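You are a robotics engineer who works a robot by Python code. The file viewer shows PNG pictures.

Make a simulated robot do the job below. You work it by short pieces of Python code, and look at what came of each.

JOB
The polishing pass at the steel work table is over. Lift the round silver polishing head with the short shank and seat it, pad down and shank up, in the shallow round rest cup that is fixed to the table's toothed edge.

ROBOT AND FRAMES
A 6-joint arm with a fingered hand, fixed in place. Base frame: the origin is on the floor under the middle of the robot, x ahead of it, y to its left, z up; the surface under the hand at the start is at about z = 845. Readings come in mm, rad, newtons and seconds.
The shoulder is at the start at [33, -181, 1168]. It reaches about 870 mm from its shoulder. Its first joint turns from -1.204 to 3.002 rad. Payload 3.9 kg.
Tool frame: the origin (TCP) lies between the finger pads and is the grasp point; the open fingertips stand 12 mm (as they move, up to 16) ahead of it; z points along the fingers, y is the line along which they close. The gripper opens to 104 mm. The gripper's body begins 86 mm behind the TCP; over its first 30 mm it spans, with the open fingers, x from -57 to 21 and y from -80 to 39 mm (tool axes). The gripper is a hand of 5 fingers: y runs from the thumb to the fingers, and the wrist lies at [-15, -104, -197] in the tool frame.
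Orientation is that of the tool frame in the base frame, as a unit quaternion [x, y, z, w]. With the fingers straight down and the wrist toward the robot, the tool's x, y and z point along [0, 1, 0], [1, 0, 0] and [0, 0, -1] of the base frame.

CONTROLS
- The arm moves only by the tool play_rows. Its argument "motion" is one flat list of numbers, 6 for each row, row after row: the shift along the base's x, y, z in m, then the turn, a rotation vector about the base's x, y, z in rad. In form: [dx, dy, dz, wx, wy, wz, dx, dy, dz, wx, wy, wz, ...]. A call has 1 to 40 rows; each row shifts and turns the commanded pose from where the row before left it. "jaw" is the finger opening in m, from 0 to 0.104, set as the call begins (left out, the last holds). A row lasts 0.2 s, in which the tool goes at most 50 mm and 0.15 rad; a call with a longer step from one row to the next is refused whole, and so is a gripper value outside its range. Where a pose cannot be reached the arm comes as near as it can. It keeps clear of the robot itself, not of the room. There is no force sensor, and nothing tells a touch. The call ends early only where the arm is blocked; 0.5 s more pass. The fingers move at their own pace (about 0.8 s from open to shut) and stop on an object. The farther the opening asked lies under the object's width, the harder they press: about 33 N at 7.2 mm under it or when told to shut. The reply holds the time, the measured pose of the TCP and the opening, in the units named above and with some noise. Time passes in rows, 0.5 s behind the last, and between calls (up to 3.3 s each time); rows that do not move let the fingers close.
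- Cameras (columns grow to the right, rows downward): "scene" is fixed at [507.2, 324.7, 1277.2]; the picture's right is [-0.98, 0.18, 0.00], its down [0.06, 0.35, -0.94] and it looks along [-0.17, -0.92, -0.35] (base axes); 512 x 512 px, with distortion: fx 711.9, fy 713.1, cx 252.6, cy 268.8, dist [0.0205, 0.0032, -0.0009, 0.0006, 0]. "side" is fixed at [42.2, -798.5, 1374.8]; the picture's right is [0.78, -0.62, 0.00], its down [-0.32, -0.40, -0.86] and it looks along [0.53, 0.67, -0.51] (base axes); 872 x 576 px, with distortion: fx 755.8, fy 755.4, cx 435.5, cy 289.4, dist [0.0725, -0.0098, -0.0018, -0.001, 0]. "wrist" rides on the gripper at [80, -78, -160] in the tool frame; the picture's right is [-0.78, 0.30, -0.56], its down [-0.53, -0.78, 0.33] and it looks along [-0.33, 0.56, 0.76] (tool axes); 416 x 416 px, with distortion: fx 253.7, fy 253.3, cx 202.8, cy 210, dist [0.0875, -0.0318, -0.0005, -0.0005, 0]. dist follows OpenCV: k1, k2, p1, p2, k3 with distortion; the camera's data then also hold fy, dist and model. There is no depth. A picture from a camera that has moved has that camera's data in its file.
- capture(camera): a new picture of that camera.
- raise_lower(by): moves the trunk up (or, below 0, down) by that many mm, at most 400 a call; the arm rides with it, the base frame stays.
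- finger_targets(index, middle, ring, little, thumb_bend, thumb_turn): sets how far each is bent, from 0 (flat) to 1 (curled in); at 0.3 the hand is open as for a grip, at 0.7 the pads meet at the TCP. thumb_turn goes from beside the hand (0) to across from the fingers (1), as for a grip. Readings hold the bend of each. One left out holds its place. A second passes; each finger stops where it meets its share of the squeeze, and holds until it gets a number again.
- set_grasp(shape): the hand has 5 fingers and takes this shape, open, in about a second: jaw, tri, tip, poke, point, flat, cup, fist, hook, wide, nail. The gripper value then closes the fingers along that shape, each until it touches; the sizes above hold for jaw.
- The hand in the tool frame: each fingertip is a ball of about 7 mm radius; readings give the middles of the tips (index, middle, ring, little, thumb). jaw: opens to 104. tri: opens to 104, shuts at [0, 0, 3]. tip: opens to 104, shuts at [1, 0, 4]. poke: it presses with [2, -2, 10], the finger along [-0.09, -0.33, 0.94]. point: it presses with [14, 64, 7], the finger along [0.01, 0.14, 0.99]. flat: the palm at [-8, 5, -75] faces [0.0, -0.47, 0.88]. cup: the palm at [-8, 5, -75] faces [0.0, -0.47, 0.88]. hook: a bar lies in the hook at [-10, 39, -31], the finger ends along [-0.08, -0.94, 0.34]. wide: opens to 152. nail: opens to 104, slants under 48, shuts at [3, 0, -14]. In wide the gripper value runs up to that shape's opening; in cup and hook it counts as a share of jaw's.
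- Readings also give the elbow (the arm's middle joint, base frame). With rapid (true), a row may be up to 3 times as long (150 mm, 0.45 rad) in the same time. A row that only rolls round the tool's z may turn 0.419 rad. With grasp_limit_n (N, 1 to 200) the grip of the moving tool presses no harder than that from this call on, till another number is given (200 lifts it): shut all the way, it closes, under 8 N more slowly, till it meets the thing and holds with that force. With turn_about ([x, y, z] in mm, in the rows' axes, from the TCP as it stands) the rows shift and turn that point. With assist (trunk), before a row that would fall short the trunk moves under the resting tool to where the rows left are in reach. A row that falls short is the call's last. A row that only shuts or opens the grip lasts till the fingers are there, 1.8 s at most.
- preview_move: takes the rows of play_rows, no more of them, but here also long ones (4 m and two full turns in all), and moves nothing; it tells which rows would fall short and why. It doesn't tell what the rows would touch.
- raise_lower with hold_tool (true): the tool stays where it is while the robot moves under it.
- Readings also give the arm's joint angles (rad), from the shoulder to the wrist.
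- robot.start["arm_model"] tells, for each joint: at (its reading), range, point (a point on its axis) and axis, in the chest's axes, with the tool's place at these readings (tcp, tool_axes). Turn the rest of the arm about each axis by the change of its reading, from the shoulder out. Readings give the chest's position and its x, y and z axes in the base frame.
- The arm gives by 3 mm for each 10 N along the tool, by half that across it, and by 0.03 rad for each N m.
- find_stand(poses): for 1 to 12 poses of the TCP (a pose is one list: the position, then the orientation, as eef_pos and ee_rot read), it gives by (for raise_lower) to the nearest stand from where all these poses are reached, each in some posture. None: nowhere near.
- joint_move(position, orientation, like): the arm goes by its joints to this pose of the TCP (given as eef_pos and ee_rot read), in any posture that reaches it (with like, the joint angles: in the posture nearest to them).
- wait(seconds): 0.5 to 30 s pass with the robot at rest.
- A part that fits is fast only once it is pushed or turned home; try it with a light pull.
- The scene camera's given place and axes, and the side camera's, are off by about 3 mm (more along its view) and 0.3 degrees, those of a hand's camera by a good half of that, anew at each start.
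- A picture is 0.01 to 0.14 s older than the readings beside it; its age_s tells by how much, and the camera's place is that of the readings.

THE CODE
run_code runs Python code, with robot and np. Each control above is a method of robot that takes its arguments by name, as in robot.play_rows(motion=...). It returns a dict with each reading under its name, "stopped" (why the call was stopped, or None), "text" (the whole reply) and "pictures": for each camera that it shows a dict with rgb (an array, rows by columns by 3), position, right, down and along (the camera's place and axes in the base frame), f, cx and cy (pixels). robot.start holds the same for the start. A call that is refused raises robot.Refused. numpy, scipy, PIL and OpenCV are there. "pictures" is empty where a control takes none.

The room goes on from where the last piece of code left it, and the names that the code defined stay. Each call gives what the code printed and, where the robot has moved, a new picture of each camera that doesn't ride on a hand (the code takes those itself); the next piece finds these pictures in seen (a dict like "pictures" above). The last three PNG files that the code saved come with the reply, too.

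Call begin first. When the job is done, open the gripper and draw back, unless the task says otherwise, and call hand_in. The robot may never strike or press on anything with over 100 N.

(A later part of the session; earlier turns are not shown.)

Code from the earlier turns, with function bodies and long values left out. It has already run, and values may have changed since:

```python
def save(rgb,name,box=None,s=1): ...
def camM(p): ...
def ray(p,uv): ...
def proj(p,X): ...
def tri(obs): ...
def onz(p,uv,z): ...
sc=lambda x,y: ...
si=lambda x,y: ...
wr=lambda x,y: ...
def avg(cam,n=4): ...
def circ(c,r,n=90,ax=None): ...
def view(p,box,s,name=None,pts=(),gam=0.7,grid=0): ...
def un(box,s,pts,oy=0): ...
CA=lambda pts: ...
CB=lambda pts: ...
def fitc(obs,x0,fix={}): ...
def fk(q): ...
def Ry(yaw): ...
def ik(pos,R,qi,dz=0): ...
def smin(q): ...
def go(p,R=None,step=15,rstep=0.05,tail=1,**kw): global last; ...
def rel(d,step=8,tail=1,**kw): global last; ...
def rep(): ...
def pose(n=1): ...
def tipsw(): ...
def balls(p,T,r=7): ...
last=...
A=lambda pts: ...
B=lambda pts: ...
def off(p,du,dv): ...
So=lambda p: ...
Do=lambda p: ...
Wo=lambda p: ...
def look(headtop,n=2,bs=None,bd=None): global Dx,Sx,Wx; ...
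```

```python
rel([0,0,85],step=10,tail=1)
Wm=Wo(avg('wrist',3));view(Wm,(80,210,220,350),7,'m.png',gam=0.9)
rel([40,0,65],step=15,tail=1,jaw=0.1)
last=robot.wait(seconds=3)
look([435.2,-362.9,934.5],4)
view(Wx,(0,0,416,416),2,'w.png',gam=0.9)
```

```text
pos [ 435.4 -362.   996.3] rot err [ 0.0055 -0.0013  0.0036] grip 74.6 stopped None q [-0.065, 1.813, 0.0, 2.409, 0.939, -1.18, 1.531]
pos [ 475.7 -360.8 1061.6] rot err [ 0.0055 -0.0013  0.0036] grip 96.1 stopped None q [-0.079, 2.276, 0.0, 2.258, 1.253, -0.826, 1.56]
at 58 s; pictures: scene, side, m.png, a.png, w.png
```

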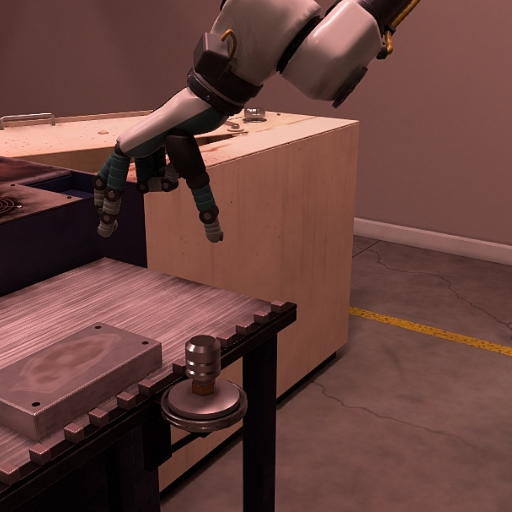

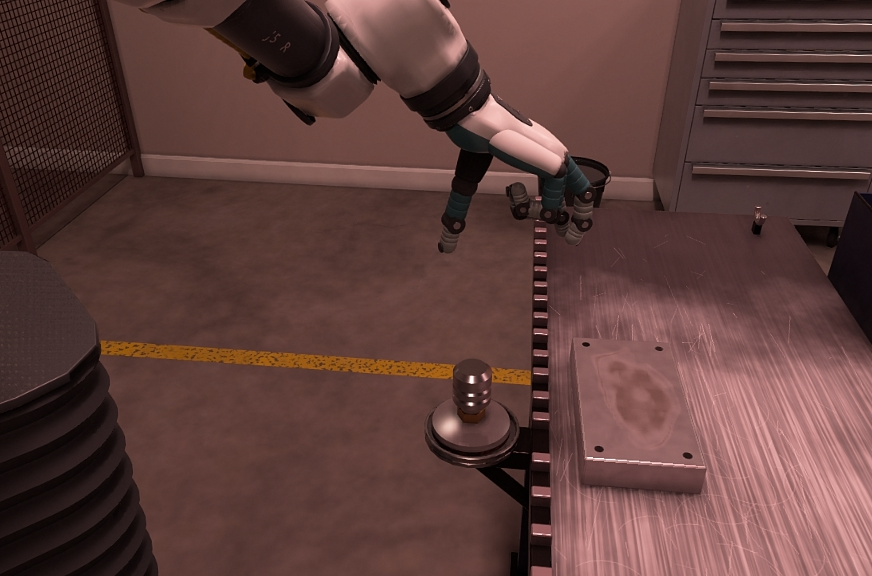

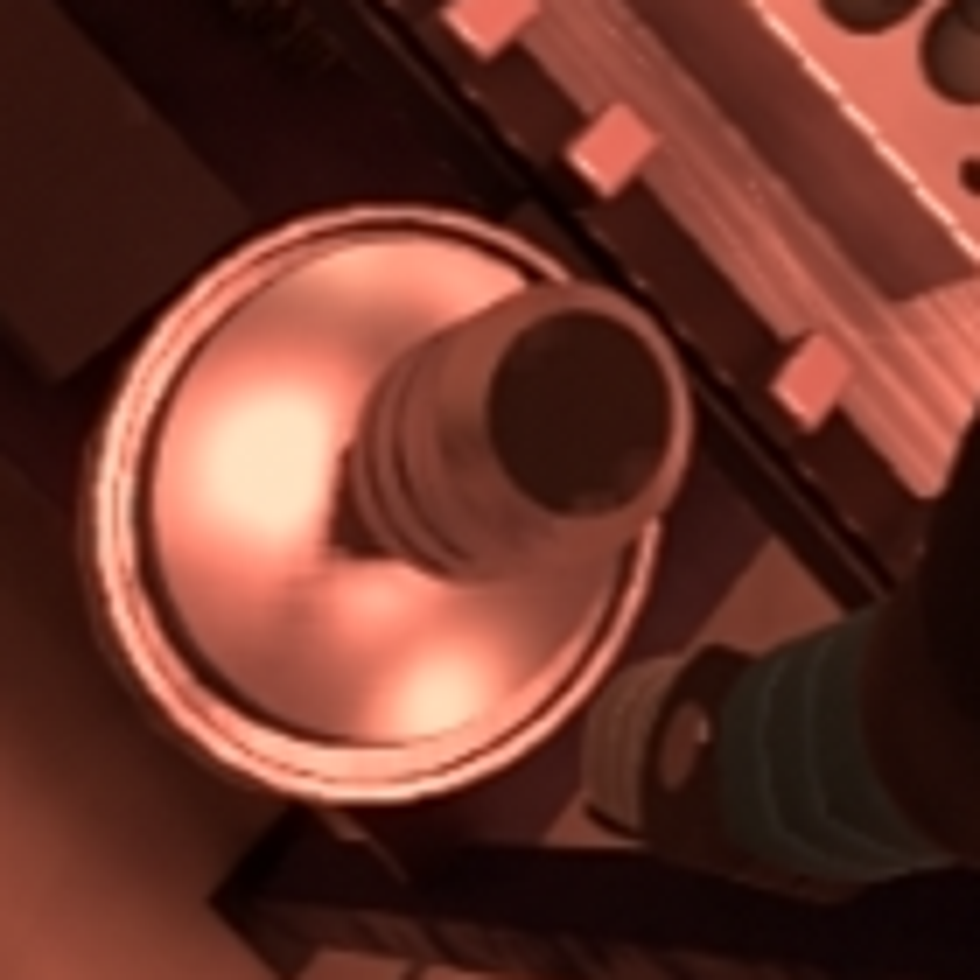

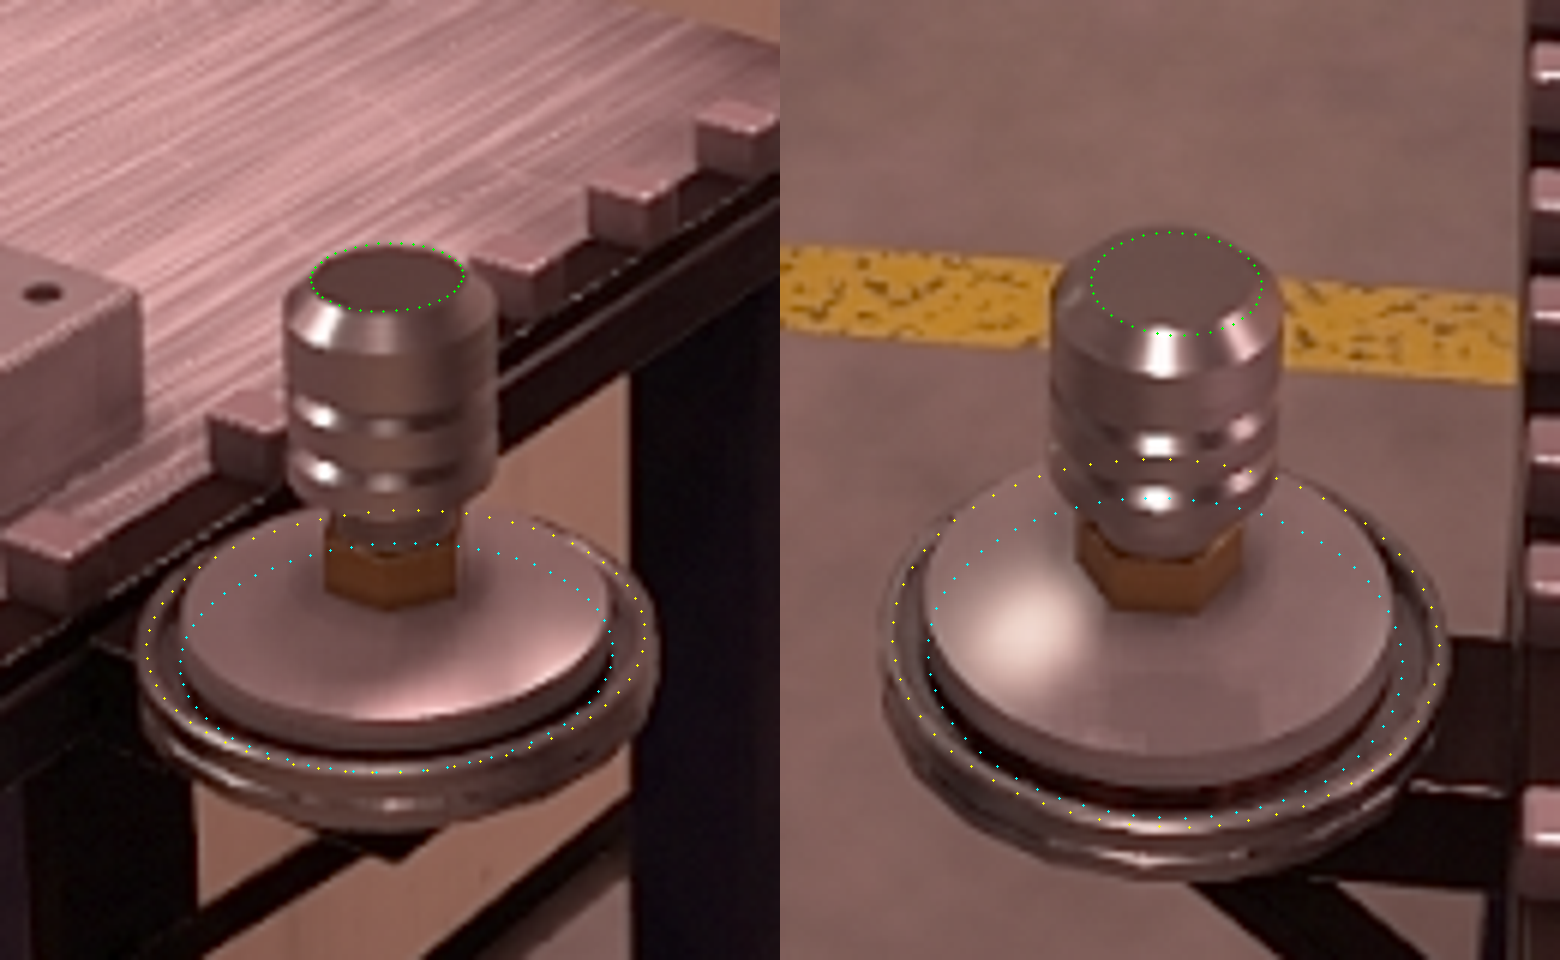

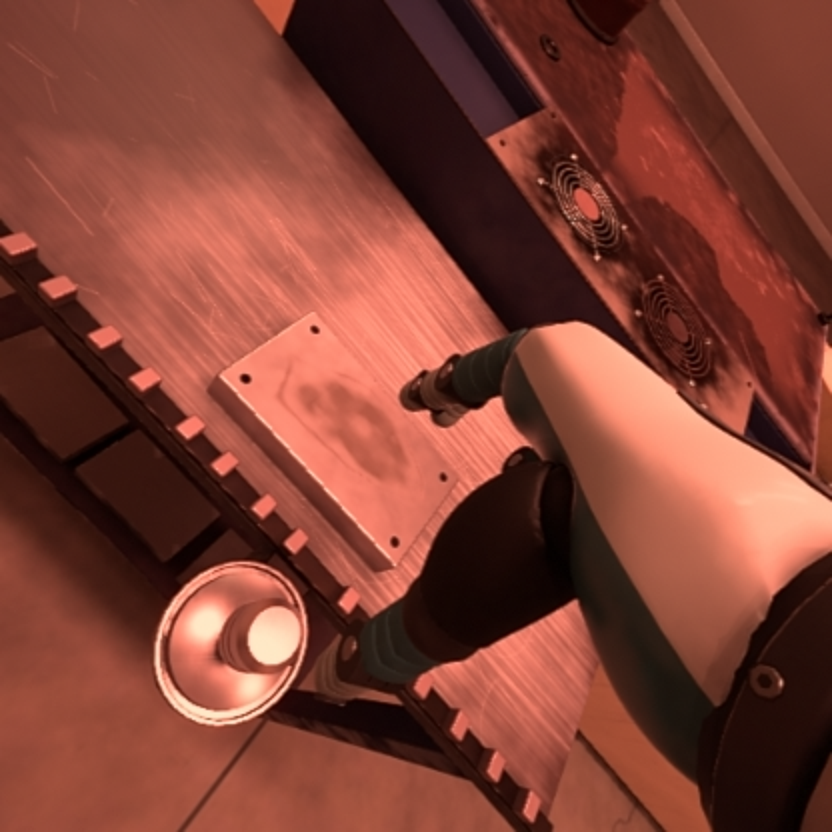

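Request:
hand_in()

```text
Handed in.
```

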